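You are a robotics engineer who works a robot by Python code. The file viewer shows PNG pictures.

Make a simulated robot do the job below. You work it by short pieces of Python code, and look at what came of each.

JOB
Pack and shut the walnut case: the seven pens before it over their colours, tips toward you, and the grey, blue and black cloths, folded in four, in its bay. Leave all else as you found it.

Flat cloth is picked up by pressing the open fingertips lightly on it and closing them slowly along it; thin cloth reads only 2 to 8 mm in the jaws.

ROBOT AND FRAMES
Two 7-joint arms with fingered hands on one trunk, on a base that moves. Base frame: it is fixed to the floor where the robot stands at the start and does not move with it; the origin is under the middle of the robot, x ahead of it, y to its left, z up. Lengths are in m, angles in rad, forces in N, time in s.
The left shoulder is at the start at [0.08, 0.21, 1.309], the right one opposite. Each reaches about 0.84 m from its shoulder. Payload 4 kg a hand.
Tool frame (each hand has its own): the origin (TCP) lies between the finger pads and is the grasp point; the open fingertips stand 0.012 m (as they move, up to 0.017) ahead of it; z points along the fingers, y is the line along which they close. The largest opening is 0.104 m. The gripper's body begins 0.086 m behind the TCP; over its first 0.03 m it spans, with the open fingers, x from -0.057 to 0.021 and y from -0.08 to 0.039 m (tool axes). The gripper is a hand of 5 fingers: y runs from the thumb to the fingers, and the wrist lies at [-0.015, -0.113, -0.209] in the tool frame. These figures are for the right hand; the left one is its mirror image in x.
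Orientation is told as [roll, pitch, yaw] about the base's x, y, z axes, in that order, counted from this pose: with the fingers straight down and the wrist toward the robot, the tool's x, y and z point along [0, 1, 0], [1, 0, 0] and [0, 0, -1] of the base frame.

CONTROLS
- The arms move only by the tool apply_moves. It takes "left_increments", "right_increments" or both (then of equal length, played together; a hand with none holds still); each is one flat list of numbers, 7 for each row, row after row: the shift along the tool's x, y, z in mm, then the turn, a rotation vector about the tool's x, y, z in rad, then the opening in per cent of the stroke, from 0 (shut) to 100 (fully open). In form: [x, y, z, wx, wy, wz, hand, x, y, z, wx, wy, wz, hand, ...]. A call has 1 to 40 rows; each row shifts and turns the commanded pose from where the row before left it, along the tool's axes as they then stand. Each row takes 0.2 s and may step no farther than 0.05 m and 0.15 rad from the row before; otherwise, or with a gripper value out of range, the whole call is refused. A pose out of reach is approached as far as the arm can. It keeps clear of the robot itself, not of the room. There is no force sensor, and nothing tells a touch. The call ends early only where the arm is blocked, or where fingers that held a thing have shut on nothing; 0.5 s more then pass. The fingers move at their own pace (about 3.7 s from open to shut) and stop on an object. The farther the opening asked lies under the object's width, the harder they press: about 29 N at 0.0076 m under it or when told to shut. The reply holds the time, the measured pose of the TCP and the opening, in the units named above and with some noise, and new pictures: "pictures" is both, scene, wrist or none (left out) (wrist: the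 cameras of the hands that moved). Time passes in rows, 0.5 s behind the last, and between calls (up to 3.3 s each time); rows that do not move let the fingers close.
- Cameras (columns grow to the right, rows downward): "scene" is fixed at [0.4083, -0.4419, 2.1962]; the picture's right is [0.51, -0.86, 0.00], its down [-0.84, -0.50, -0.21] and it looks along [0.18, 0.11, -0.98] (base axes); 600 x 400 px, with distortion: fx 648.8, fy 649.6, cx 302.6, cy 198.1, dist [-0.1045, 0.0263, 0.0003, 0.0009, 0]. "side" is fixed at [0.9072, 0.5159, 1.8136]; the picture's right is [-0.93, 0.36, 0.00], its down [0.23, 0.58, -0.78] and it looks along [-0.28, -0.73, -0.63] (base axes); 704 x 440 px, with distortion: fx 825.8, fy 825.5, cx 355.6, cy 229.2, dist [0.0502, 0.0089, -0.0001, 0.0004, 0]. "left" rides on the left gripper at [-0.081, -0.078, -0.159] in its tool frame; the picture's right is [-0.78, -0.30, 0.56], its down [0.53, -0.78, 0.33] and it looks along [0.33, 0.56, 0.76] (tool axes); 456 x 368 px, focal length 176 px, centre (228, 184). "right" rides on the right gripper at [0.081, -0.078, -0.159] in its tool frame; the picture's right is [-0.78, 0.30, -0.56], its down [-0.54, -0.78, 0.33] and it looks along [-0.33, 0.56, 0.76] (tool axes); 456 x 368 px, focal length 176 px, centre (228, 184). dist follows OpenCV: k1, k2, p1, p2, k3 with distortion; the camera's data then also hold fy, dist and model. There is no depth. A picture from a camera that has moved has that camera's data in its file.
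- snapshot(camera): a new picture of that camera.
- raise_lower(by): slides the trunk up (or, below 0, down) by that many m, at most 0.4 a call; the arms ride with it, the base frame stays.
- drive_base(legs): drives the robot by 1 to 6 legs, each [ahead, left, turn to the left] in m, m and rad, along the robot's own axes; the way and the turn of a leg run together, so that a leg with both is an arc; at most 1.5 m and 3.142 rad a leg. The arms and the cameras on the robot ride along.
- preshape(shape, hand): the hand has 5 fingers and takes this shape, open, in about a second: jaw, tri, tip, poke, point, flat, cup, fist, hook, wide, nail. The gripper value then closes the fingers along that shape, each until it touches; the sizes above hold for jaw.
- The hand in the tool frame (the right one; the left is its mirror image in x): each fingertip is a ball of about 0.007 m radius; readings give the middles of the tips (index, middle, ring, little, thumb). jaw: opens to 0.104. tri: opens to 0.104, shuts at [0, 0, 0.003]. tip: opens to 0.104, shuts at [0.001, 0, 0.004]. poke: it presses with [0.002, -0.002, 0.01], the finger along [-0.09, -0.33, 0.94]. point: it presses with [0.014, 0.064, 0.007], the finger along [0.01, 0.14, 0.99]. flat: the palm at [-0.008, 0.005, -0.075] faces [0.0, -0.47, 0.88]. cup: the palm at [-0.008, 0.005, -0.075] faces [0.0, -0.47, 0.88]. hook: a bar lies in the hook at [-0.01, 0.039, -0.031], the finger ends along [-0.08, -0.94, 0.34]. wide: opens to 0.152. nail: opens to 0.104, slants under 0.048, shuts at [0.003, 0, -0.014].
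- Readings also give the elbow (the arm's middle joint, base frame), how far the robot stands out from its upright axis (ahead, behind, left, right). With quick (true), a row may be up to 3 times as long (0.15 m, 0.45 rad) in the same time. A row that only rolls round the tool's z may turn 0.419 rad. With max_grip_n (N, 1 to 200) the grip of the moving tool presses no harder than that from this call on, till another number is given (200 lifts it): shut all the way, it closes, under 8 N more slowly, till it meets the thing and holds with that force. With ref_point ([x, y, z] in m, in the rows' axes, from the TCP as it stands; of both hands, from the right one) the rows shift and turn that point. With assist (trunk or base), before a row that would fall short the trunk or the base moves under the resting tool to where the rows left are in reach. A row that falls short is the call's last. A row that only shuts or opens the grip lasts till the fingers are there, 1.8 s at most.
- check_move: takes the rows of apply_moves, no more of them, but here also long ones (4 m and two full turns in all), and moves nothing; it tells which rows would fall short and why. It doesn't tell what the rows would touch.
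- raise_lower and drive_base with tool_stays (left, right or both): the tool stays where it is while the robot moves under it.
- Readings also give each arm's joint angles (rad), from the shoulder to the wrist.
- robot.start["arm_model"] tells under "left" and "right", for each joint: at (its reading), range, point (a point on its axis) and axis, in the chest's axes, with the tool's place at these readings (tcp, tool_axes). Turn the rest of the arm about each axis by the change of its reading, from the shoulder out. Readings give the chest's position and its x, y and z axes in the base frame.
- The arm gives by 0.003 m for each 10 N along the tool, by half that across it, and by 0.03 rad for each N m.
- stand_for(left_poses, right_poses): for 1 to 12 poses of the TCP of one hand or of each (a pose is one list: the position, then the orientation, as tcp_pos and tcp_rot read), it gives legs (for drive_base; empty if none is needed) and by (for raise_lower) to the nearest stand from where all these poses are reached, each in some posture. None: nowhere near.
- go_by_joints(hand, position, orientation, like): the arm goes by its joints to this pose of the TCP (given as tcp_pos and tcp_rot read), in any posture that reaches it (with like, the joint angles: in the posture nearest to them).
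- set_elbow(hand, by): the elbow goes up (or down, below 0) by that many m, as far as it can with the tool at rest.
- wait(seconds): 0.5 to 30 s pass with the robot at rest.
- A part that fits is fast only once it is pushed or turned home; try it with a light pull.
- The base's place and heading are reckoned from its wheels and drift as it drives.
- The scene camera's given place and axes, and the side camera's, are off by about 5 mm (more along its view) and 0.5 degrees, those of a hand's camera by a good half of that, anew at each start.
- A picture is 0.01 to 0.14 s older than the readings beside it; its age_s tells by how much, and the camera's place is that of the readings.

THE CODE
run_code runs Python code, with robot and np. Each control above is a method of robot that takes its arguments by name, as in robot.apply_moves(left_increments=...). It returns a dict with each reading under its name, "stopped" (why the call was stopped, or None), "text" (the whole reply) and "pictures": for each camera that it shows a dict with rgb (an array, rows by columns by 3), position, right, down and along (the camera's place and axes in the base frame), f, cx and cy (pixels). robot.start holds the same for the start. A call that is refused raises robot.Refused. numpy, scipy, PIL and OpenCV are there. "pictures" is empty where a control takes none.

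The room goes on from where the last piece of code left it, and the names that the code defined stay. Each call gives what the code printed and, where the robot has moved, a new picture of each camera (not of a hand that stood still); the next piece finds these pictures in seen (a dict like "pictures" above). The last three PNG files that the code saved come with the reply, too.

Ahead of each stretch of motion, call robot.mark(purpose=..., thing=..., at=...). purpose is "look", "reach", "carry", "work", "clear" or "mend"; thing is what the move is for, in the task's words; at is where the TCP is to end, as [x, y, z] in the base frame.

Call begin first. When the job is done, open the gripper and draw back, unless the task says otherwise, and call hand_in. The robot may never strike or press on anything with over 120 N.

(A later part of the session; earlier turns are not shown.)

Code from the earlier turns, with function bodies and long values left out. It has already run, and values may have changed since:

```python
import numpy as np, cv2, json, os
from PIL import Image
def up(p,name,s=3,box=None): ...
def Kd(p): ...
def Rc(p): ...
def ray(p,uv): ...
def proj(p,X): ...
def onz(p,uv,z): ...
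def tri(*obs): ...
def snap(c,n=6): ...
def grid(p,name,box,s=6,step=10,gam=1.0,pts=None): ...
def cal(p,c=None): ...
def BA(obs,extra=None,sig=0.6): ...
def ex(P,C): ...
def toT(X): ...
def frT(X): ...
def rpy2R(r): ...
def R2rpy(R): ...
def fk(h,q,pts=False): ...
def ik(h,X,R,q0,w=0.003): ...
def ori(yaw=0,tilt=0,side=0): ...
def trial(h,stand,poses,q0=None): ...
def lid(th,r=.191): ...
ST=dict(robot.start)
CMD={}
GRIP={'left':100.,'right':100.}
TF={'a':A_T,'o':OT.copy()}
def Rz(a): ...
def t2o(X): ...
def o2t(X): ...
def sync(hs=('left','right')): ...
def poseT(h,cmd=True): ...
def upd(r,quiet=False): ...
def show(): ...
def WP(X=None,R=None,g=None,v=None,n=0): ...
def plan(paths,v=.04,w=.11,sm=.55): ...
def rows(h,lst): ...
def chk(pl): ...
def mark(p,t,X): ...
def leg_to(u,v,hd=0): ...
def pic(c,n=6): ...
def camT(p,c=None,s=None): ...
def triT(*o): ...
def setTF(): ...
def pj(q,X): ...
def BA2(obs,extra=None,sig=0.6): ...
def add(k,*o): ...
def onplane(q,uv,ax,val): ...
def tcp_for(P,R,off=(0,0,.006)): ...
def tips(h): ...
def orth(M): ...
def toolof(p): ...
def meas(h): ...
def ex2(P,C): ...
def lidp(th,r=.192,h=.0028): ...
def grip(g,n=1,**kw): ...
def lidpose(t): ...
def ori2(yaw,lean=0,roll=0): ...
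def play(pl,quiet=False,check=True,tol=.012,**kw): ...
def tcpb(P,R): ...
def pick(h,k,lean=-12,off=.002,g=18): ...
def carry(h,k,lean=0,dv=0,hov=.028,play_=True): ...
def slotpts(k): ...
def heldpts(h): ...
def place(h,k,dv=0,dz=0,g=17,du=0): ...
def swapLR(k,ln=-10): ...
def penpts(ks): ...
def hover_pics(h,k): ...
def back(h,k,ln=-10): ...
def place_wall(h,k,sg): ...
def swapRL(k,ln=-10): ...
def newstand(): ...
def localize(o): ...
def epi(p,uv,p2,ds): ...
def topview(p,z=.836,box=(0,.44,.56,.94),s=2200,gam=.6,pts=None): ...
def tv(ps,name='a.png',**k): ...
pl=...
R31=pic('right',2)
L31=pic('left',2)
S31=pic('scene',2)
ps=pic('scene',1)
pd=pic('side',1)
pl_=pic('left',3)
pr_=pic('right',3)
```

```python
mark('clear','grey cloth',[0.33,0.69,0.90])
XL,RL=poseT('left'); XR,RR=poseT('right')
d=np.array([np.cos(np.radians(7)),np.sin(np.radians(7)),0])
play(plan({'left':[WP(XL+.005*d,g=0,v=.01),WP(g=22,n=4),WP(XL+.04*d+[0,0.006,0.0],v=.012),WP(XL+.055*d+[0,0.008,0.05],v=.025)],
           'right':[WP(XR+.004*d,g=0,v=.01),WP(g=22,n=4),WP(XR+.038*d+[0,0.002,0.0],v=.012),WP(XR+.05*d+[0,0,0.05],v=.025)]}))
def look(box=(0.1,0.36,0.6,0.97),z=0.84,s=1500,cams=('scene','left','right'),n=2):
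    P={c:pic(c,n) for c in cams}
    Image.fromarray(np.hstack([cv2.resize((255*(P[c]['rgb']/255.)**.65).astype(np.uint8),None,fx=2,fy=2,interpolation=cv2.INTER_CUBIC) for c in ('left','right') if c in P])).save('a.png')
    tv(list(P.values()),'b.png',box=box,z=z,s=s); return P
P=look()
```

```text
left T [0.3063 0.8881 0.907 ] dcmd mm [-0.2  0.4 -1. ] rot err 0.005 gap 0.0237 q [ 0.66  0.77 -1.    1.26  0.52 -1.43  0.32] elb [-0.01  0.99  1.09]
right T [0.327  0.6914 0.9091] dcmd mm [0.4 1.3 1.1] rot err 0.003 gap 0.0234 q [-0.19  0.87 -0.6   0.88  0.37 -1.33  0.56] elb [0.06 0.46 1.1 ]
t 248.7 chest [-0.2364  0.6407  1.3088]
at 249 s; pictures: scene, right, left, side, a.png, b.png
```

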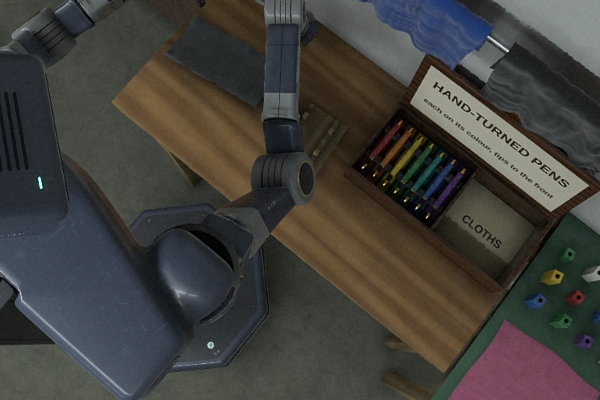

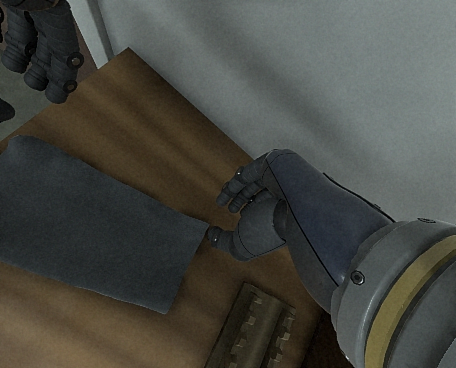

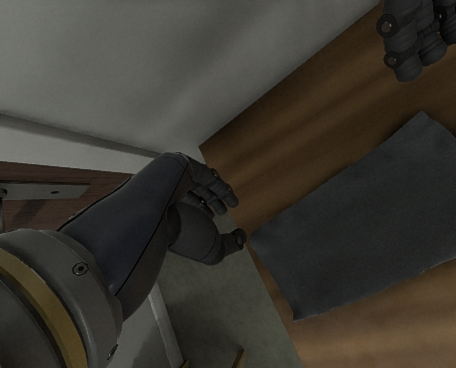

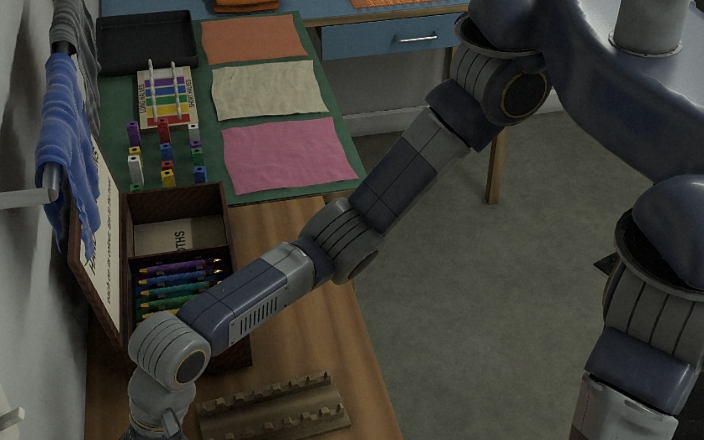

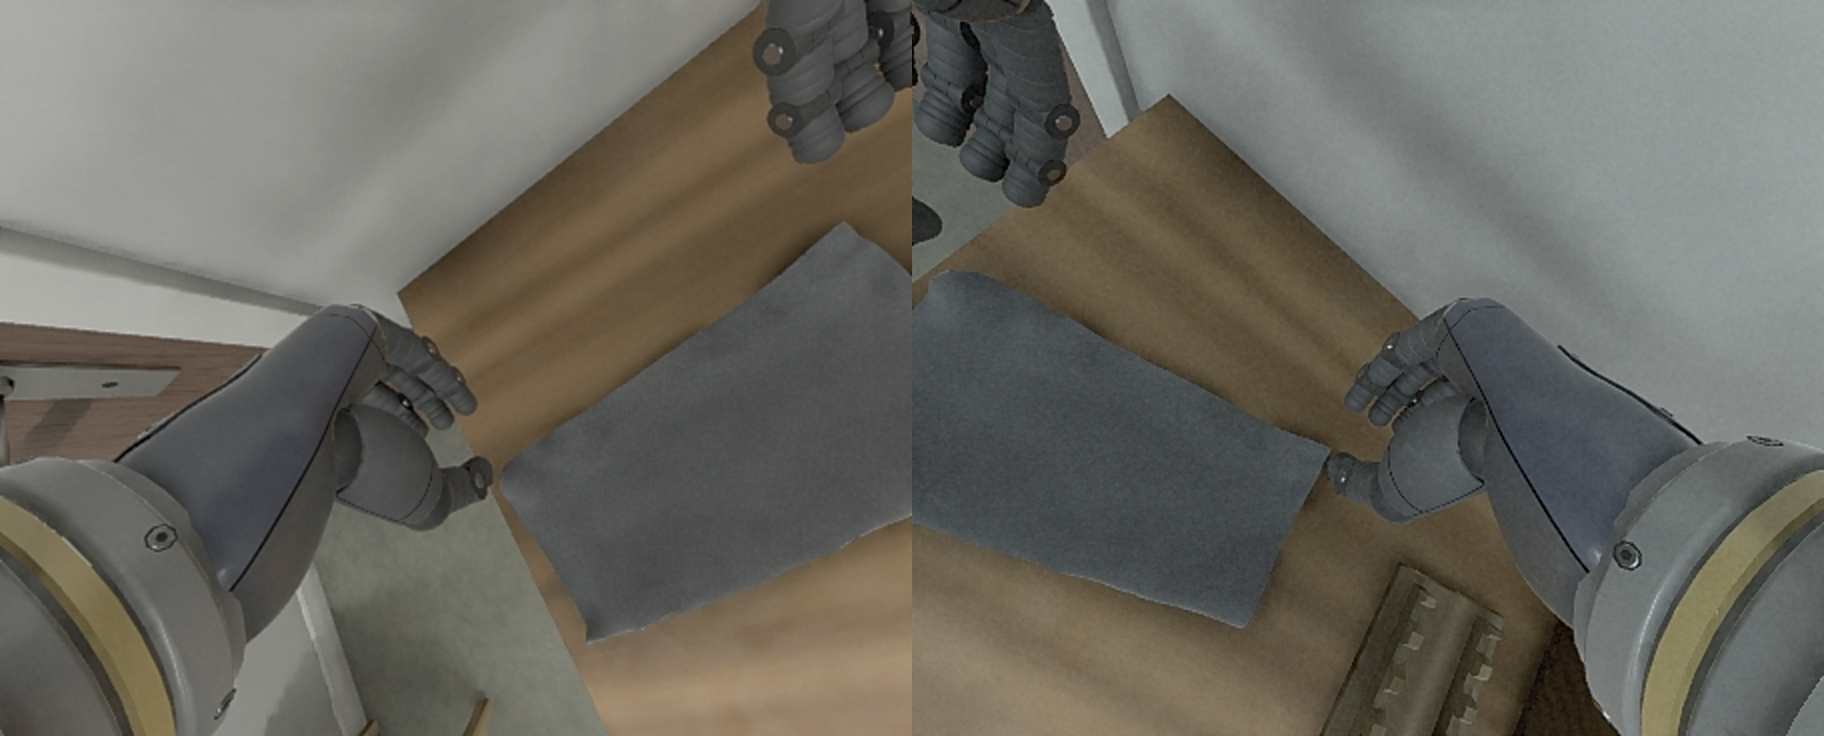

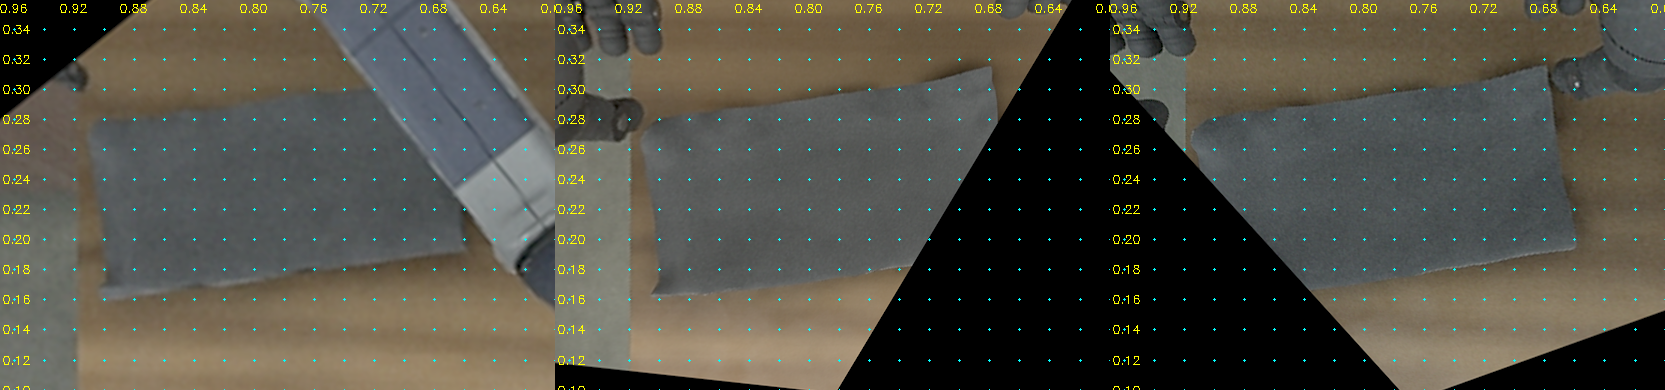

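```python
C=np.array([0.236,0.788,0.842]); Rp=ori(98)
mark('reach','grey cloth',C)
pl=plan({'left':[WP([0.26,0.98,0.95],ori(-4,-12),g=50),WP([0.22,1.02,0.96],ori(-10,-8)),WP(),WP()],
         'right':[WP([0.30,0.71,0.93],ori(35,-12),g=50),WP(C+[0,-0.005,0.05],ori(92)),WP(C+[0,0,0.02],Rp,v=.02),WP(C,v=.008)]})
play(pl)
print(tips('right').round(4))
mark('work','grey cloth',C)
play({'right':[(C,Rp,g) for g in list(range(46,0,-4))+[0,0,0]]},max_grip_n=200)
print(tips('right').round(4))
P=look()
```

```text
left T [0.2199 1.0206 0.9593] dcmd mm [-0.1  0.6 -0.7] rot err 0.004 gap 0.0507 q [ 1.28  0.61 -0.98  1.63  0.72 -1.48 -0.33] elb [-0.13  1.01  1.06]
right T [0.2364 0.7897 0.8432] dcmd mm [0.4 1.7 1.2] rot err 0.004 gap 0.052 q [-0.28  0.81 -0.69  0.68  1.09 -1.09 -1.2 ] elb [0.04 0.48 1.09]
t 253.4 chest [-0.2373  0.6413  1.3082]
[[0.2265 0.8206 0.8391]
 [0.2423 0.8234 0.8394]
 [0.2581 0.8265 0.8417]
 [0.2743 0.8305 0.8557]
 [0.2417 0.7554 0.8402]]
STOPPED stopped in row 2 (right hand): the held thing left the tool; the commanded pose is now the measured one
clock: 254.5
left_tcp_pos: [0.8524, 0.2397, 0.9585]
left_tcp_rot: [-0.019, 0.14, -0.323]
left_finger_gap: 0.0507
left_shape: jaw
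left_fingertips: [[-0.0057, 0.0328, 0.0039], [0.0115, 0.0331, 0.0034], [0.0277, 0.034, -0.0005], [0.0433, 0.0349, -0.0115], [0.0002, -0.0338, 0.003]]
left_joint angles: [1.285, 0.607, -0.979, 1.634, 0.724, -1.475, -0.332]
left_elbow: [0.504, 0.282, 1.056]
right_tcp_pos: [0.835, 0.0083, 0.8429]
right_tcp_rot: [0.002, 0.002, 1.562]
right_finger_gap: 0.0403
right_shape: jaw
right_fingertips: [[0.0056, 0.0272, 0.0043], [-0.0112, 0.0281, 0.0043], [-0.0265, 0.0283, 0.0011]
left T [0.2196 1.0203 0.9595] dcmd mm [-0.4  0.3 -0.5] rot err 0.005 gap 0.0507 q [ 1.28  0.61 -0.98  1.63  0.72 -1.48 -0.33] elb [-0.13  1.01  1.06]
right T [0.2361 0.788  0.8433] dcmd mm [0. 0. 0.] rot err 0.000 gap 0.0403 q [-0.28  0.81 -0.69  0.69  1.09 -1.09 -1.2 ] elb [0.04 0.48 1.09]
t 254.5 chest [-0.2378  0.6409  1.3083]
Traceback (most recent call last):
  File "code73", line 8, in <module>
    play({'right':[(C,Rp,g) for g in list(range(46,0,-4))+[0,0,0]]},max_grip_n=200)
    ~~~~^^^^^^^^^^^^^^^^^^^^^^^^^^^^^^^^^^^^^^^^^^^^^^^^^^^^^^^^^^^^^^^^^^^^^^^^^^^
  File "code18", line 9, in play
    r=_play(pl,quiet,**kw)
  File "code7", line 67, in play
    print(r['text'][:600]); sync(list(pl)); show(); raise RuntimeError('stopped')
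                                                    ^^^^^^^^^^^^^^^^^^^^^^^^^^^^^
RuntimeError: stopped
at 254 s; pictures: scene, right, left, side
```

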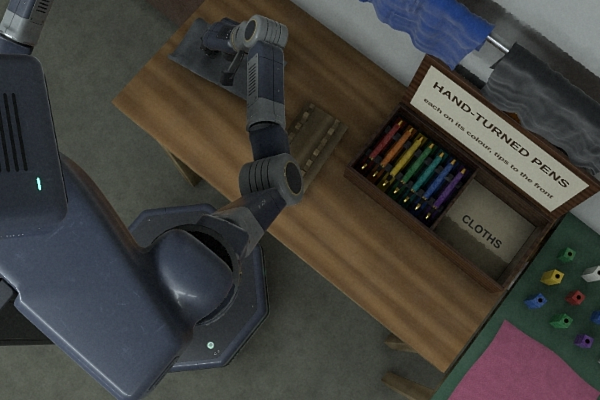

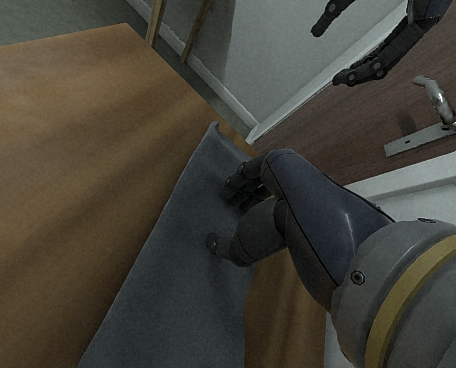

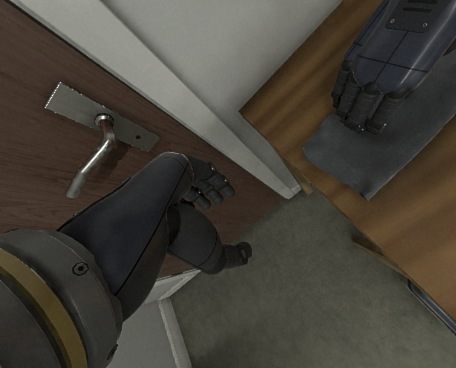

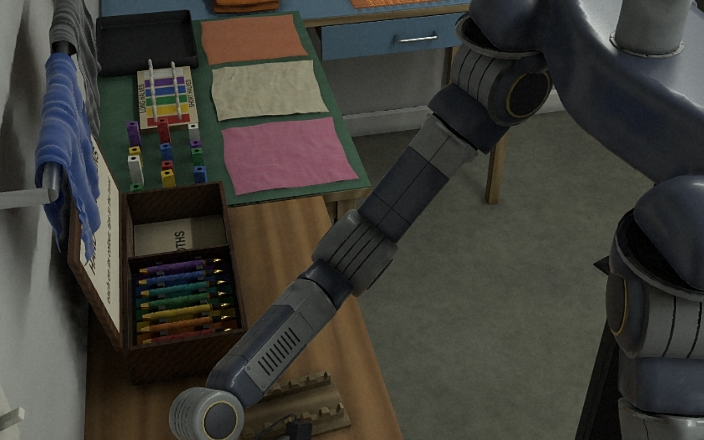

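```python
play({'right':[(C,Rp,g) for g in list(range(36,0,-4))+[0,0,0]]},max_grip_n=200)
print(tips('right').round(4))
P=look()
```

```text
left T [0.22   1.0205 0.9592] dcmd mm [ 0.   0.5 -0.8] rot err 0.004 gap 0.0507 q [ 1.28  0.61 -0.98  1.63  0.72 -1.48 -0.33] elb [-0.13  1.01  1.06]
right T [0.2366 0.7888 0.8432] dcmd mm [0.6 0.8 1.2] rot err 0.005 gap 0.0 q [-0.28  0.81 -0.69  0.69  1.09 -1.09 -1.2 ] elb [0.04 0.48 1.09]
t 258.4 chest [-0.2376  0.641   1.3082]
[[0.2295 0.7915 0.8385]
 [0.2484 0.7909 0.8399]
 [0.2649 0.7917 0.8419]
 [0.2795 0.7957 0.8548]
 [0.2378 0.7897 0.8402]]
at 260 s; pictures: scene, right, side, a.png, b.png
```

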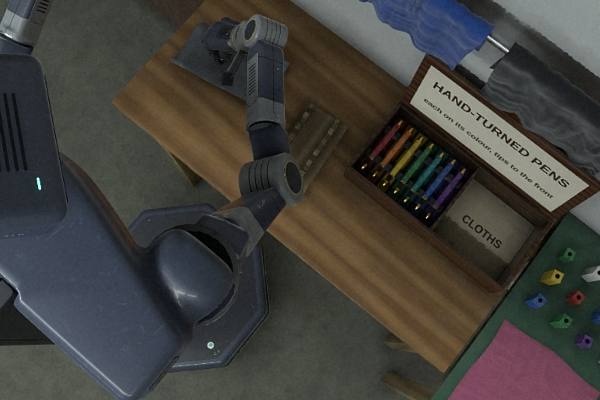

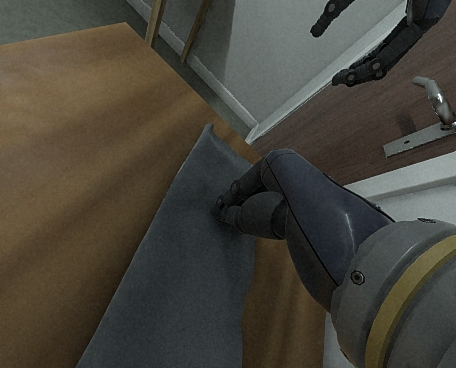

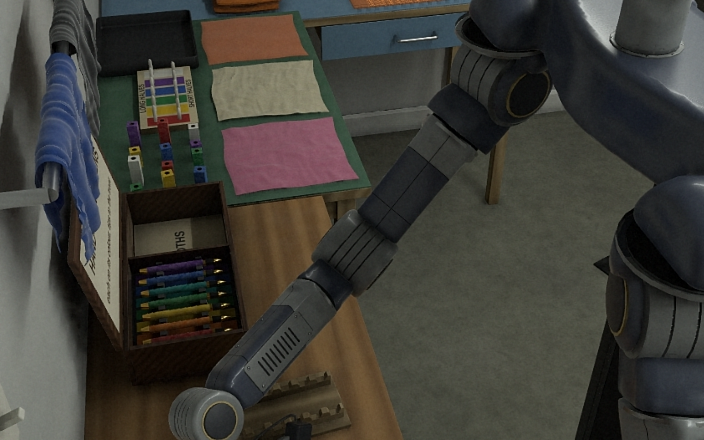

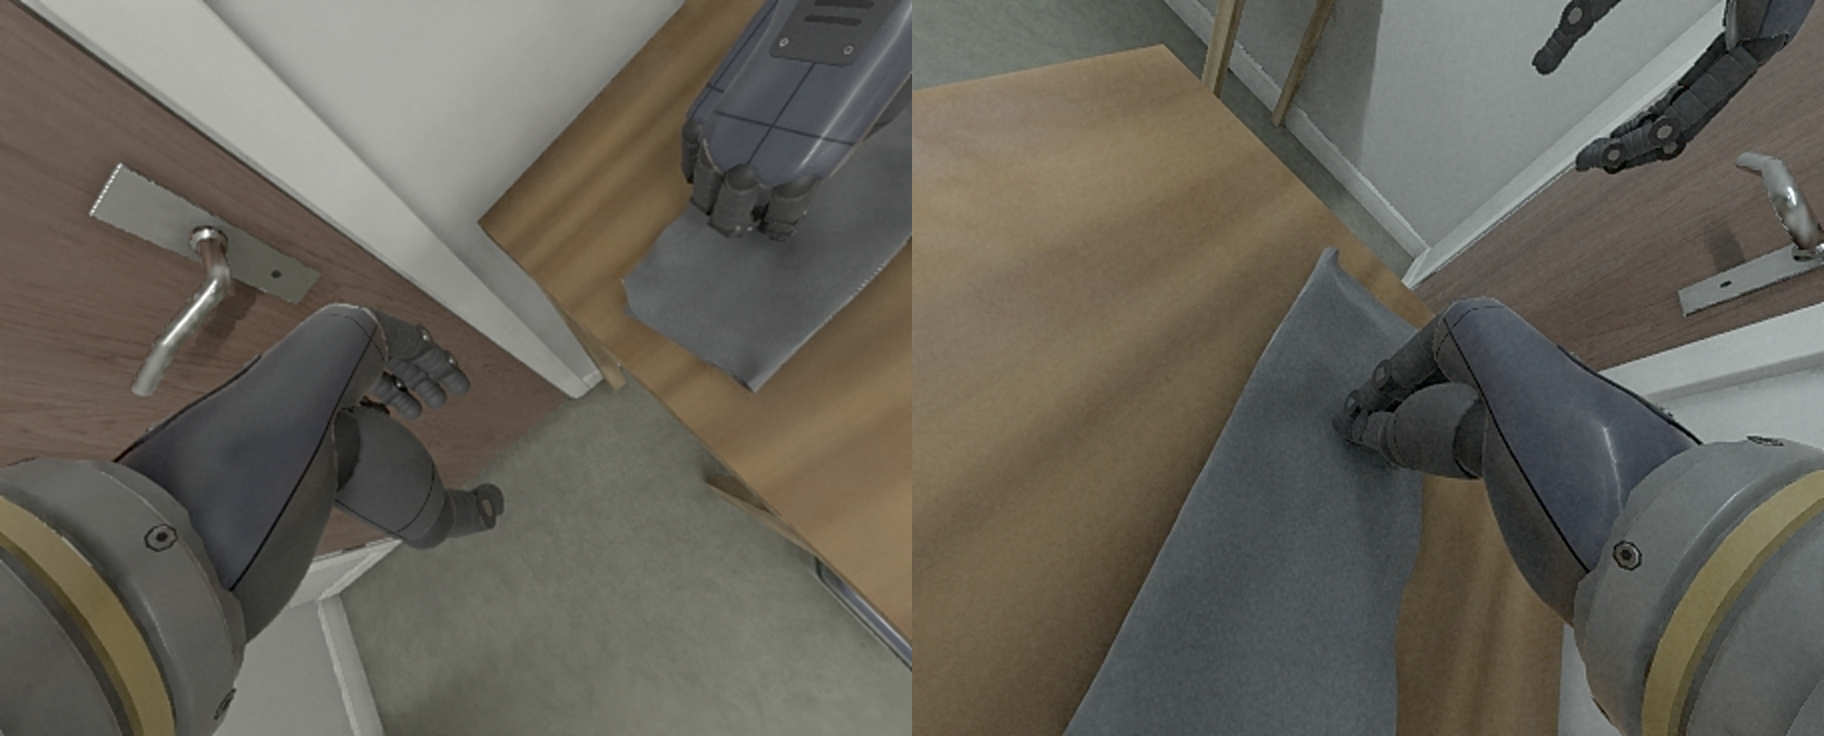

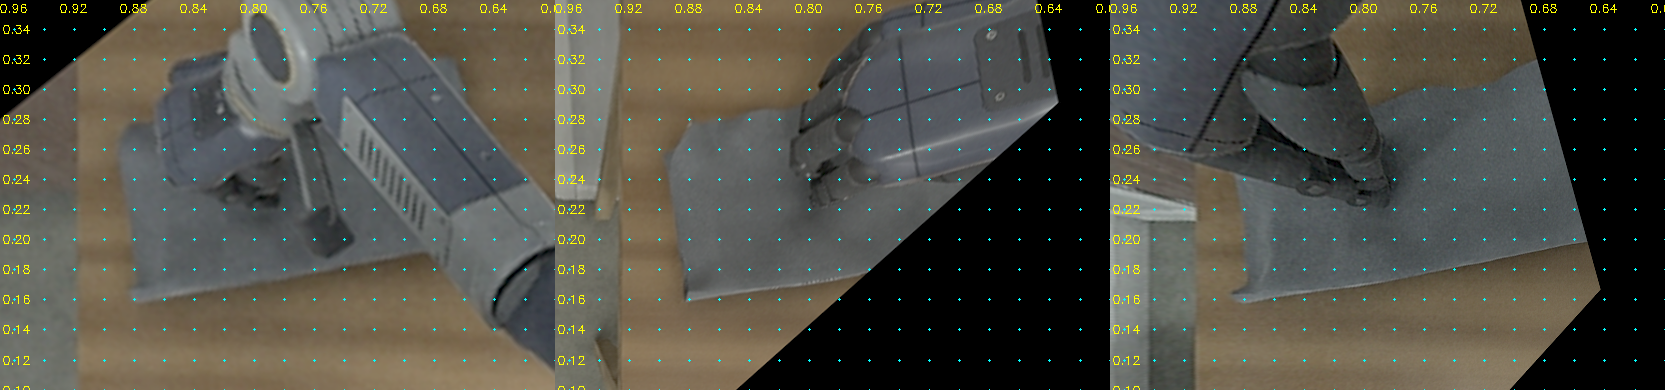

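```python
P={c:pic(c,8) for c in ('scene','left','right')}
grid(camT(P['left']),'a.png',(295,90,425,210),s=8,gam=.55)
tv([P['scene'],P['right']],'b.png',box=(0.12,0.36,0.6,0.93),z=0.836,s=2500)
```

```text
at 265 s; pictures: a.png, b.png
```

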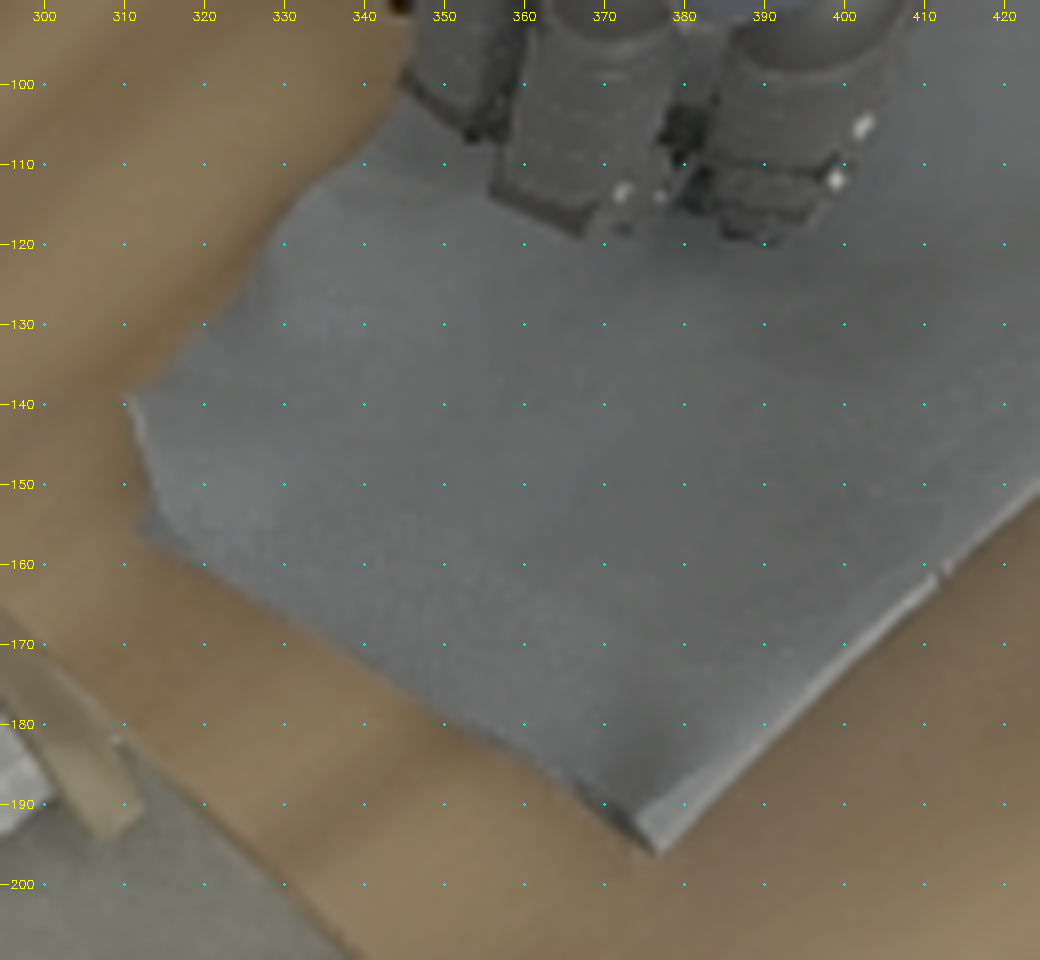

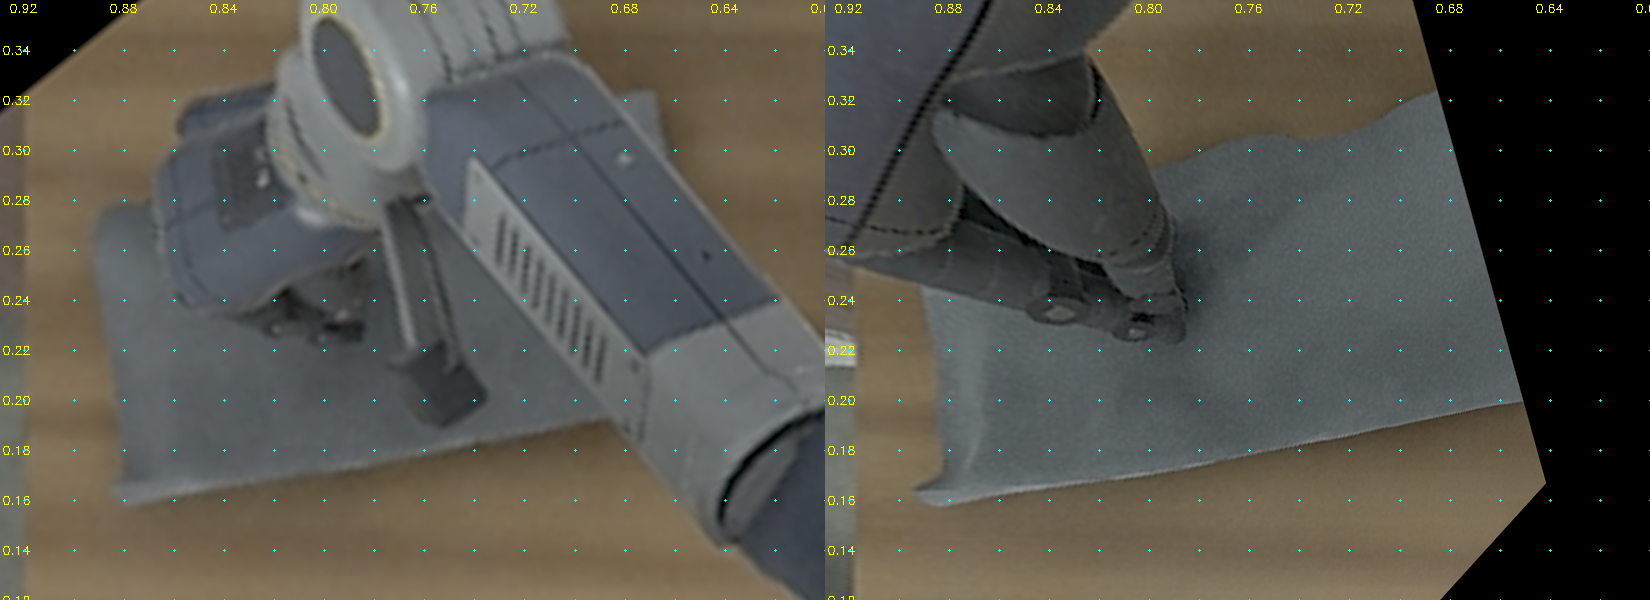

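```python
C=np.array([0.238,0.769,0.839]); Rp=ori(99,0,2)
mark('mend','grey cloth',C)
X0,_=poseT('right')
play(plan({'right':[WP(X0+[0,0,.014],v=.012),WP(C+[0,0,.02],Rp,g=52,n=8),WP(C+[0,0,.012],n=2),WP(C,v=.005)]}),quiet=True)
print(tips('right').round(4), poseT('right',False)[0].round(4), ST['right_finger_gap'])
def pinch(h,X,R,g0,step=4):
    gs=list(range(g0-step,0,-step))+[0,0]
    for k in range(4):
        r=robot.apply_moves(**{h+'_increments':rows(h,[(X,R,g) for g in gs])},max_grip_n=200); upd(r,True)
        if not r.get('stopped'): break
        print(r['stopped']); sync([h]); gn=ST[h+'_finger_gap']/.104*100; gs=[g for g in gs if g<gn-2] or [0]
    CMD[h]=(t2o(X),Rz(TF['a'])@R); GRIP[h]=0; show()
mark('work','grey cloth',C)
pinch('right',C,Rp,52)
print(tips('right').round(4))
P=look()
```

```text
[[0.2279 0.8035 0.8412]
 [0.2437 0.8054 0.8401]
 [0.261  0.807  0.8445]
 [0.2749 0.8107 0.8573]
 [0.2432 0.735  0.8395]] [0.2386 0.7698 0.8441] 0.0546
left T [0.2193 1.0204 0.9596] dcmd mm [-0.7  0.4 -0.4] rot err 0.004 gap 0.0507 q [ 1.28  0.61 -0.98  1.63  0.72 -1.48 -0.33] elb [-0.13  1.01  1.06]
right T [0.2381 0.7704 0.8427] dcmd mm [0.1 1.4 3.7] rot err 0.009 gap 0.0062 q [-0.22  0.77 -0.66  0.72  1.12 -1.12 -1.3 ] elb [0.04 0.46 1.08]
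t 273.9 chest [-0.2385  0.6408  1.3082]
[[0.2323 0.7811 0.8397]
 [0.2473 0.7806 0.8415]
 [0.2649 0.7807 0.8422]
 [0.279  0.7845 0.8557]
 [0.2387 0.7708 0.8447]]
at 274 s; pictures: scene, right, side, a.png, b.png
```

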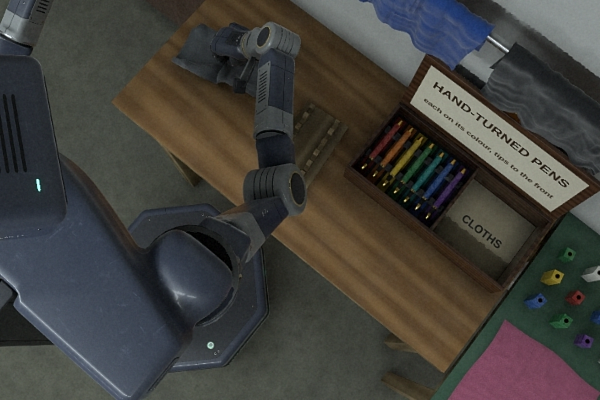

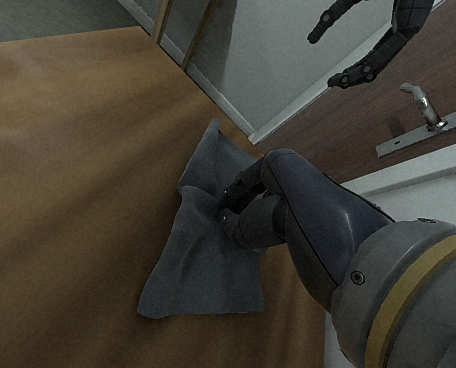

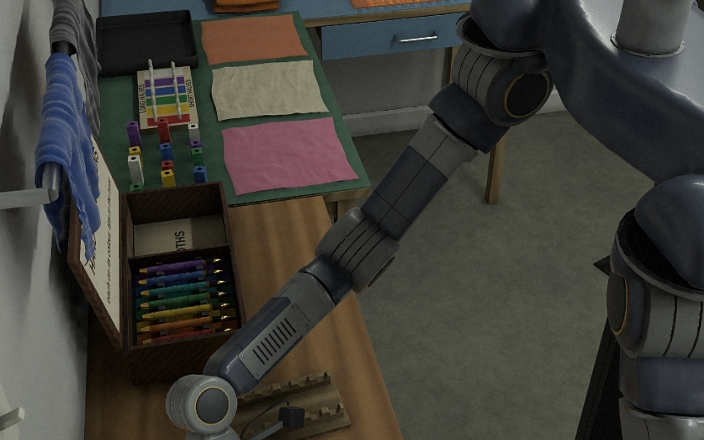

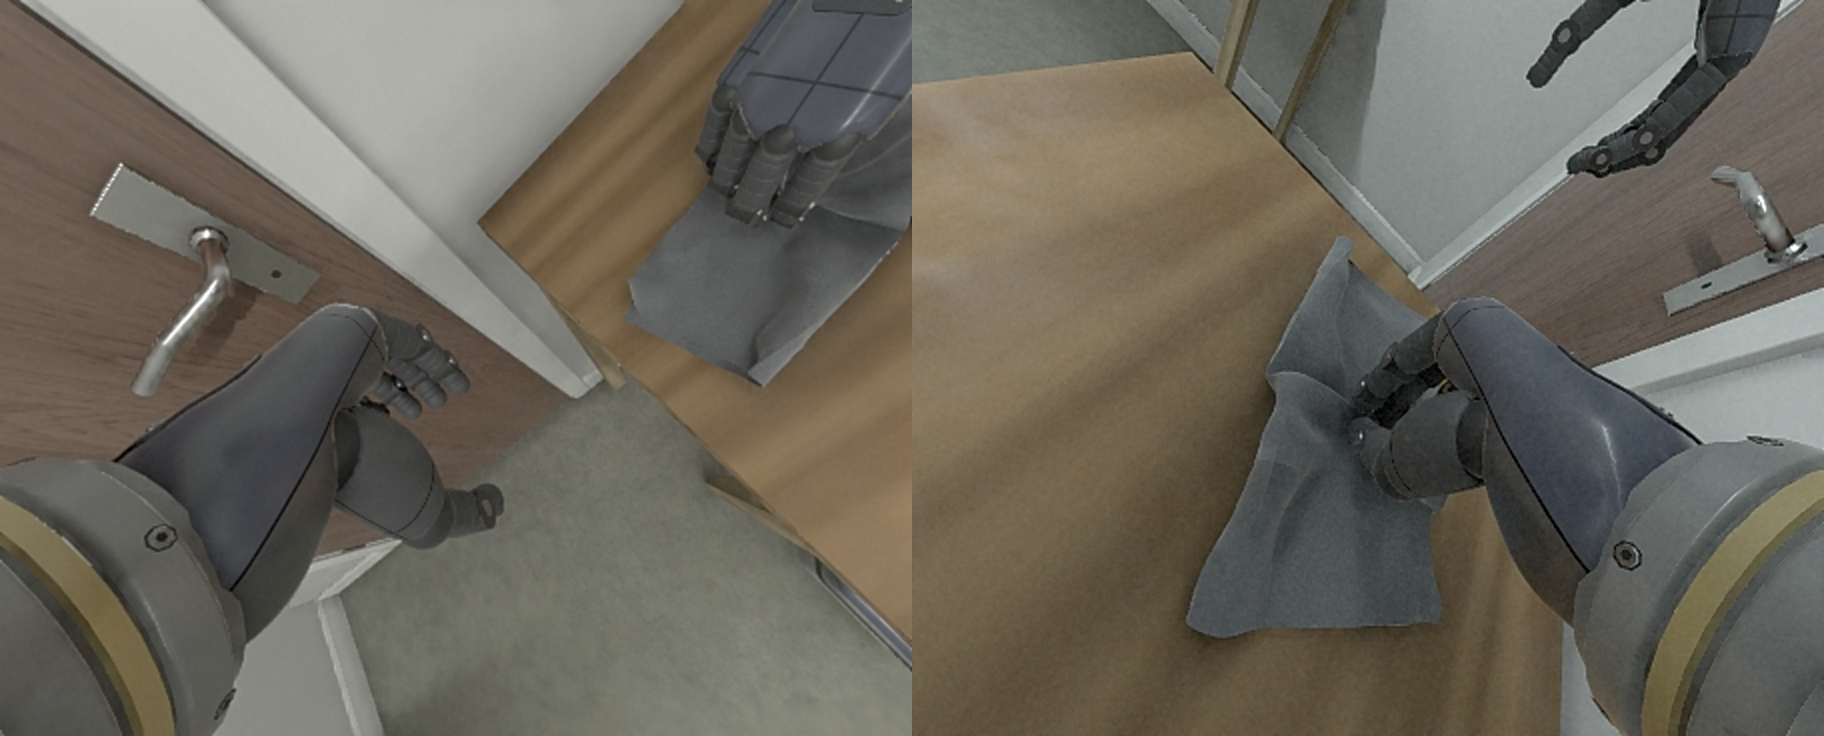

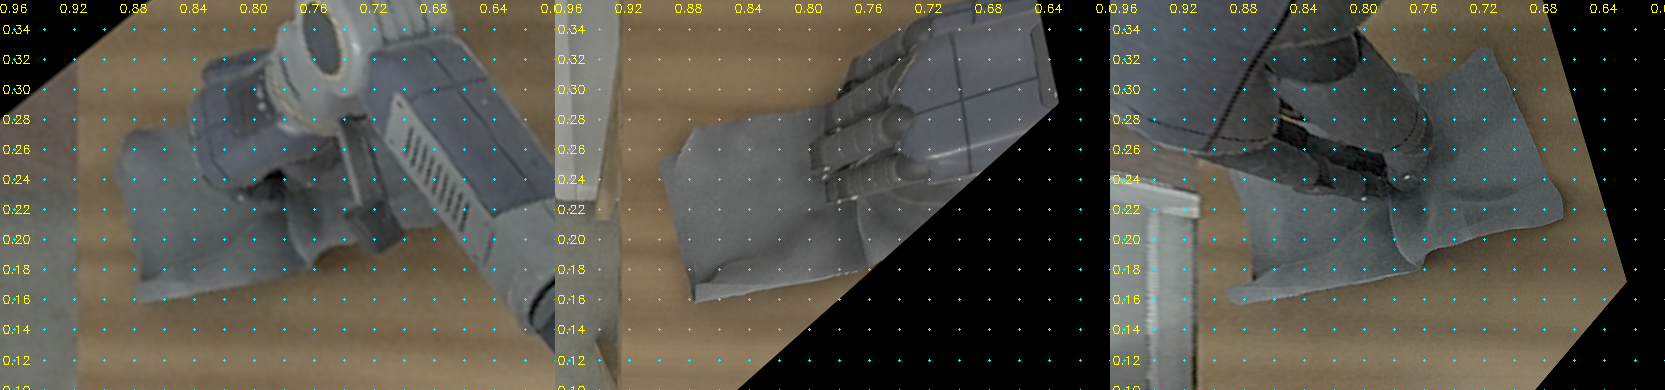

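```python
mark('work','grey cloth',C+[0,0,.06])
play(plan({'right':[WP(C+[0,0,.012],g=0,v=.006),WP(C+[0,0,.065],v=.014)]}))
P=look()
```

```text
left T [0.2199 1.0206 0.9593] dcmd mm [-0.1  0.6 -0.7] rot err 0.004 gap 0.0507 q [ 1.28  0.61 -0.98  1.63  0.72 -1.48 -0.33] elb [-0.13  1.01  1.06]
right T [0.2378 0.769  0.9044] dcmd mm [-0.2 -0.   0.4] rot err 0.004 gap 0.0052 q [-0.17  0.79 -0.67  0.93  1.06 -1.25 -1.13] elb [0.04 0.45 1.09]
t 276.1 chest [-0.2372  0.6412  1.3082]
at 276 s; pictures: scene, right, side, a.png, b.png
```

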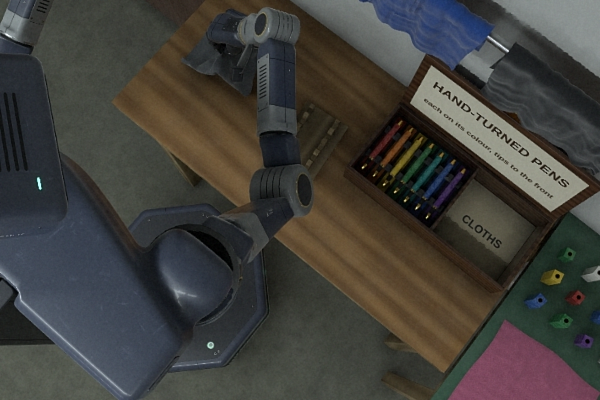

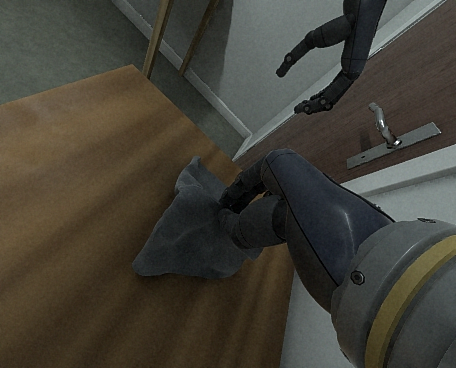

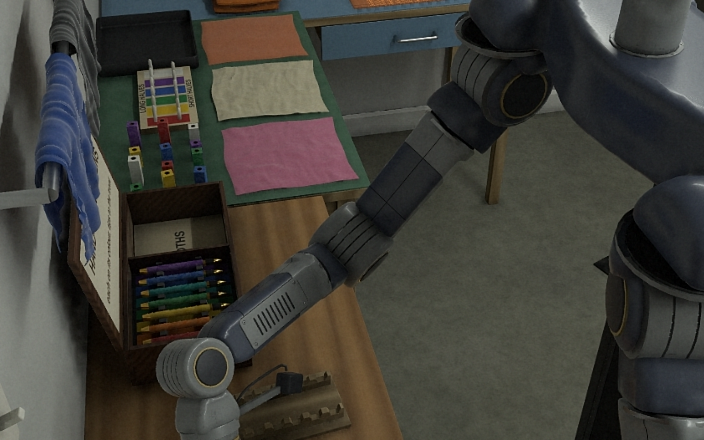

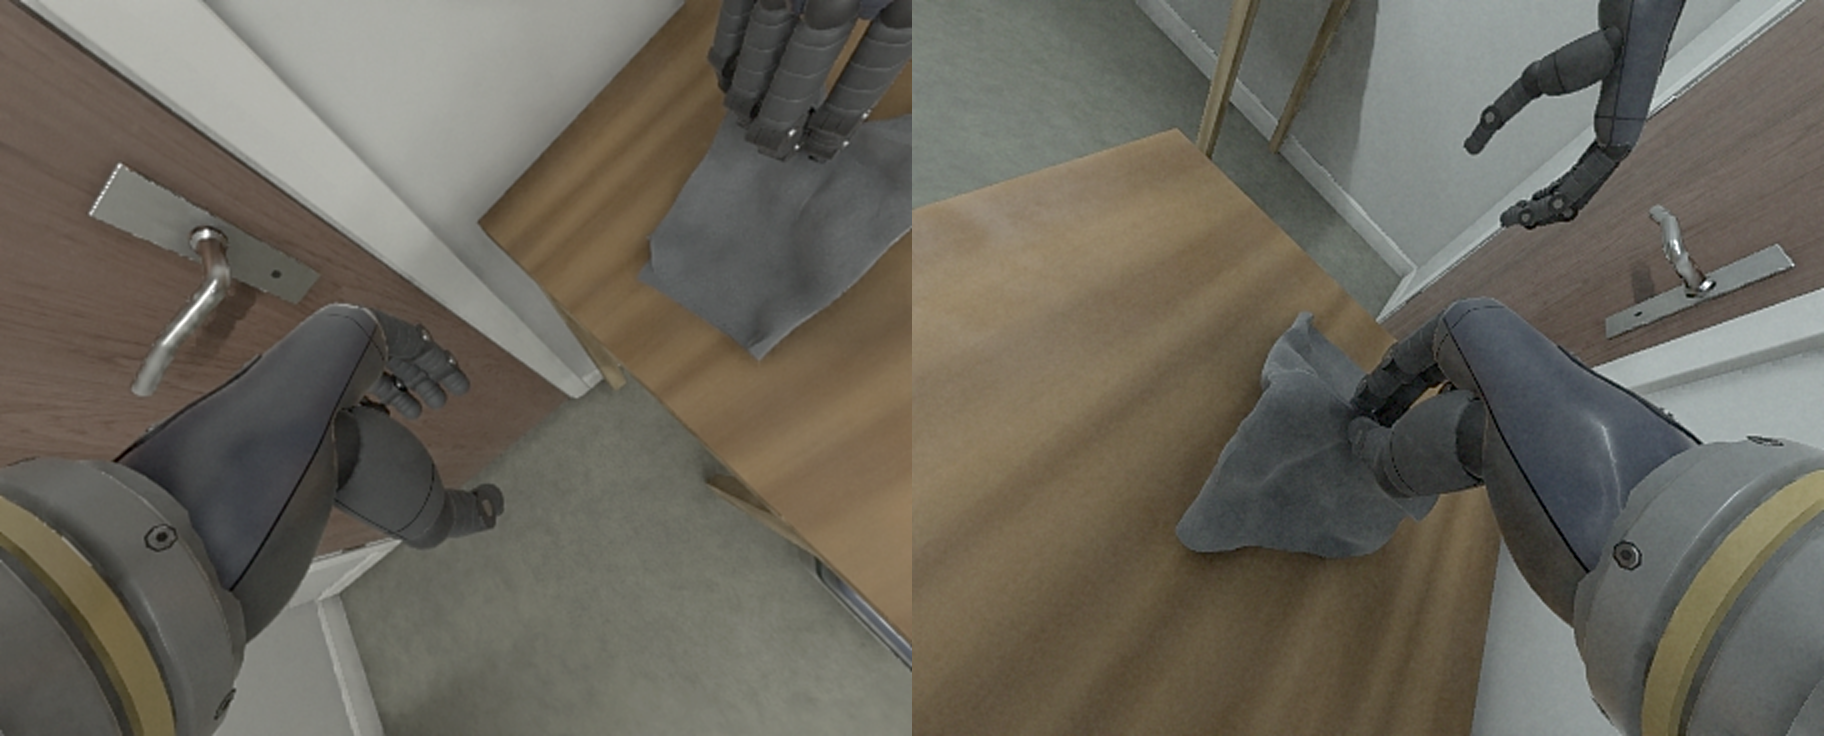

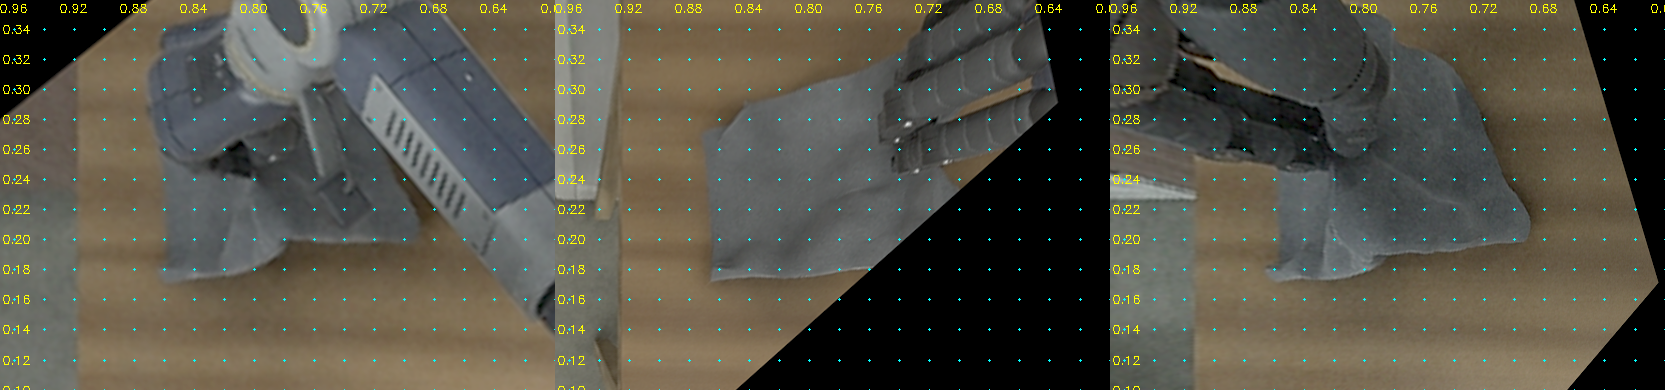

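```python
mark('work','grey cloth',C+[0,0,.15])
play(plan({'right':[WP(C+[0,0,.15],g=0,v=.018)]}))
P=look(z=0.87)
```

```text
left T [0.2199 1.0205 0.9593] dcmd mm [-0.1  0.5 -0.7] rot err 0.004 gap 0.0507 q [ 1.28  0.61 -0.98  1.63  0.72 -1.48 -0.33] elb [-0.13  1.01  1.06]
right T [0.2376 0.7698 0.9888] dcmd mm [-0.4  0.8 -0.2] rot err 0.004 gap 0.0052 q [-0.13  0.88 -0.68  1.09  1.08 -1.41 -0.96] elb [0.06 0.45 1.11]
t 278.0 chest [-0.2372  0.6411  1.3085]
at 279 s; pictures: scene, right, side, a.png, b.png
```

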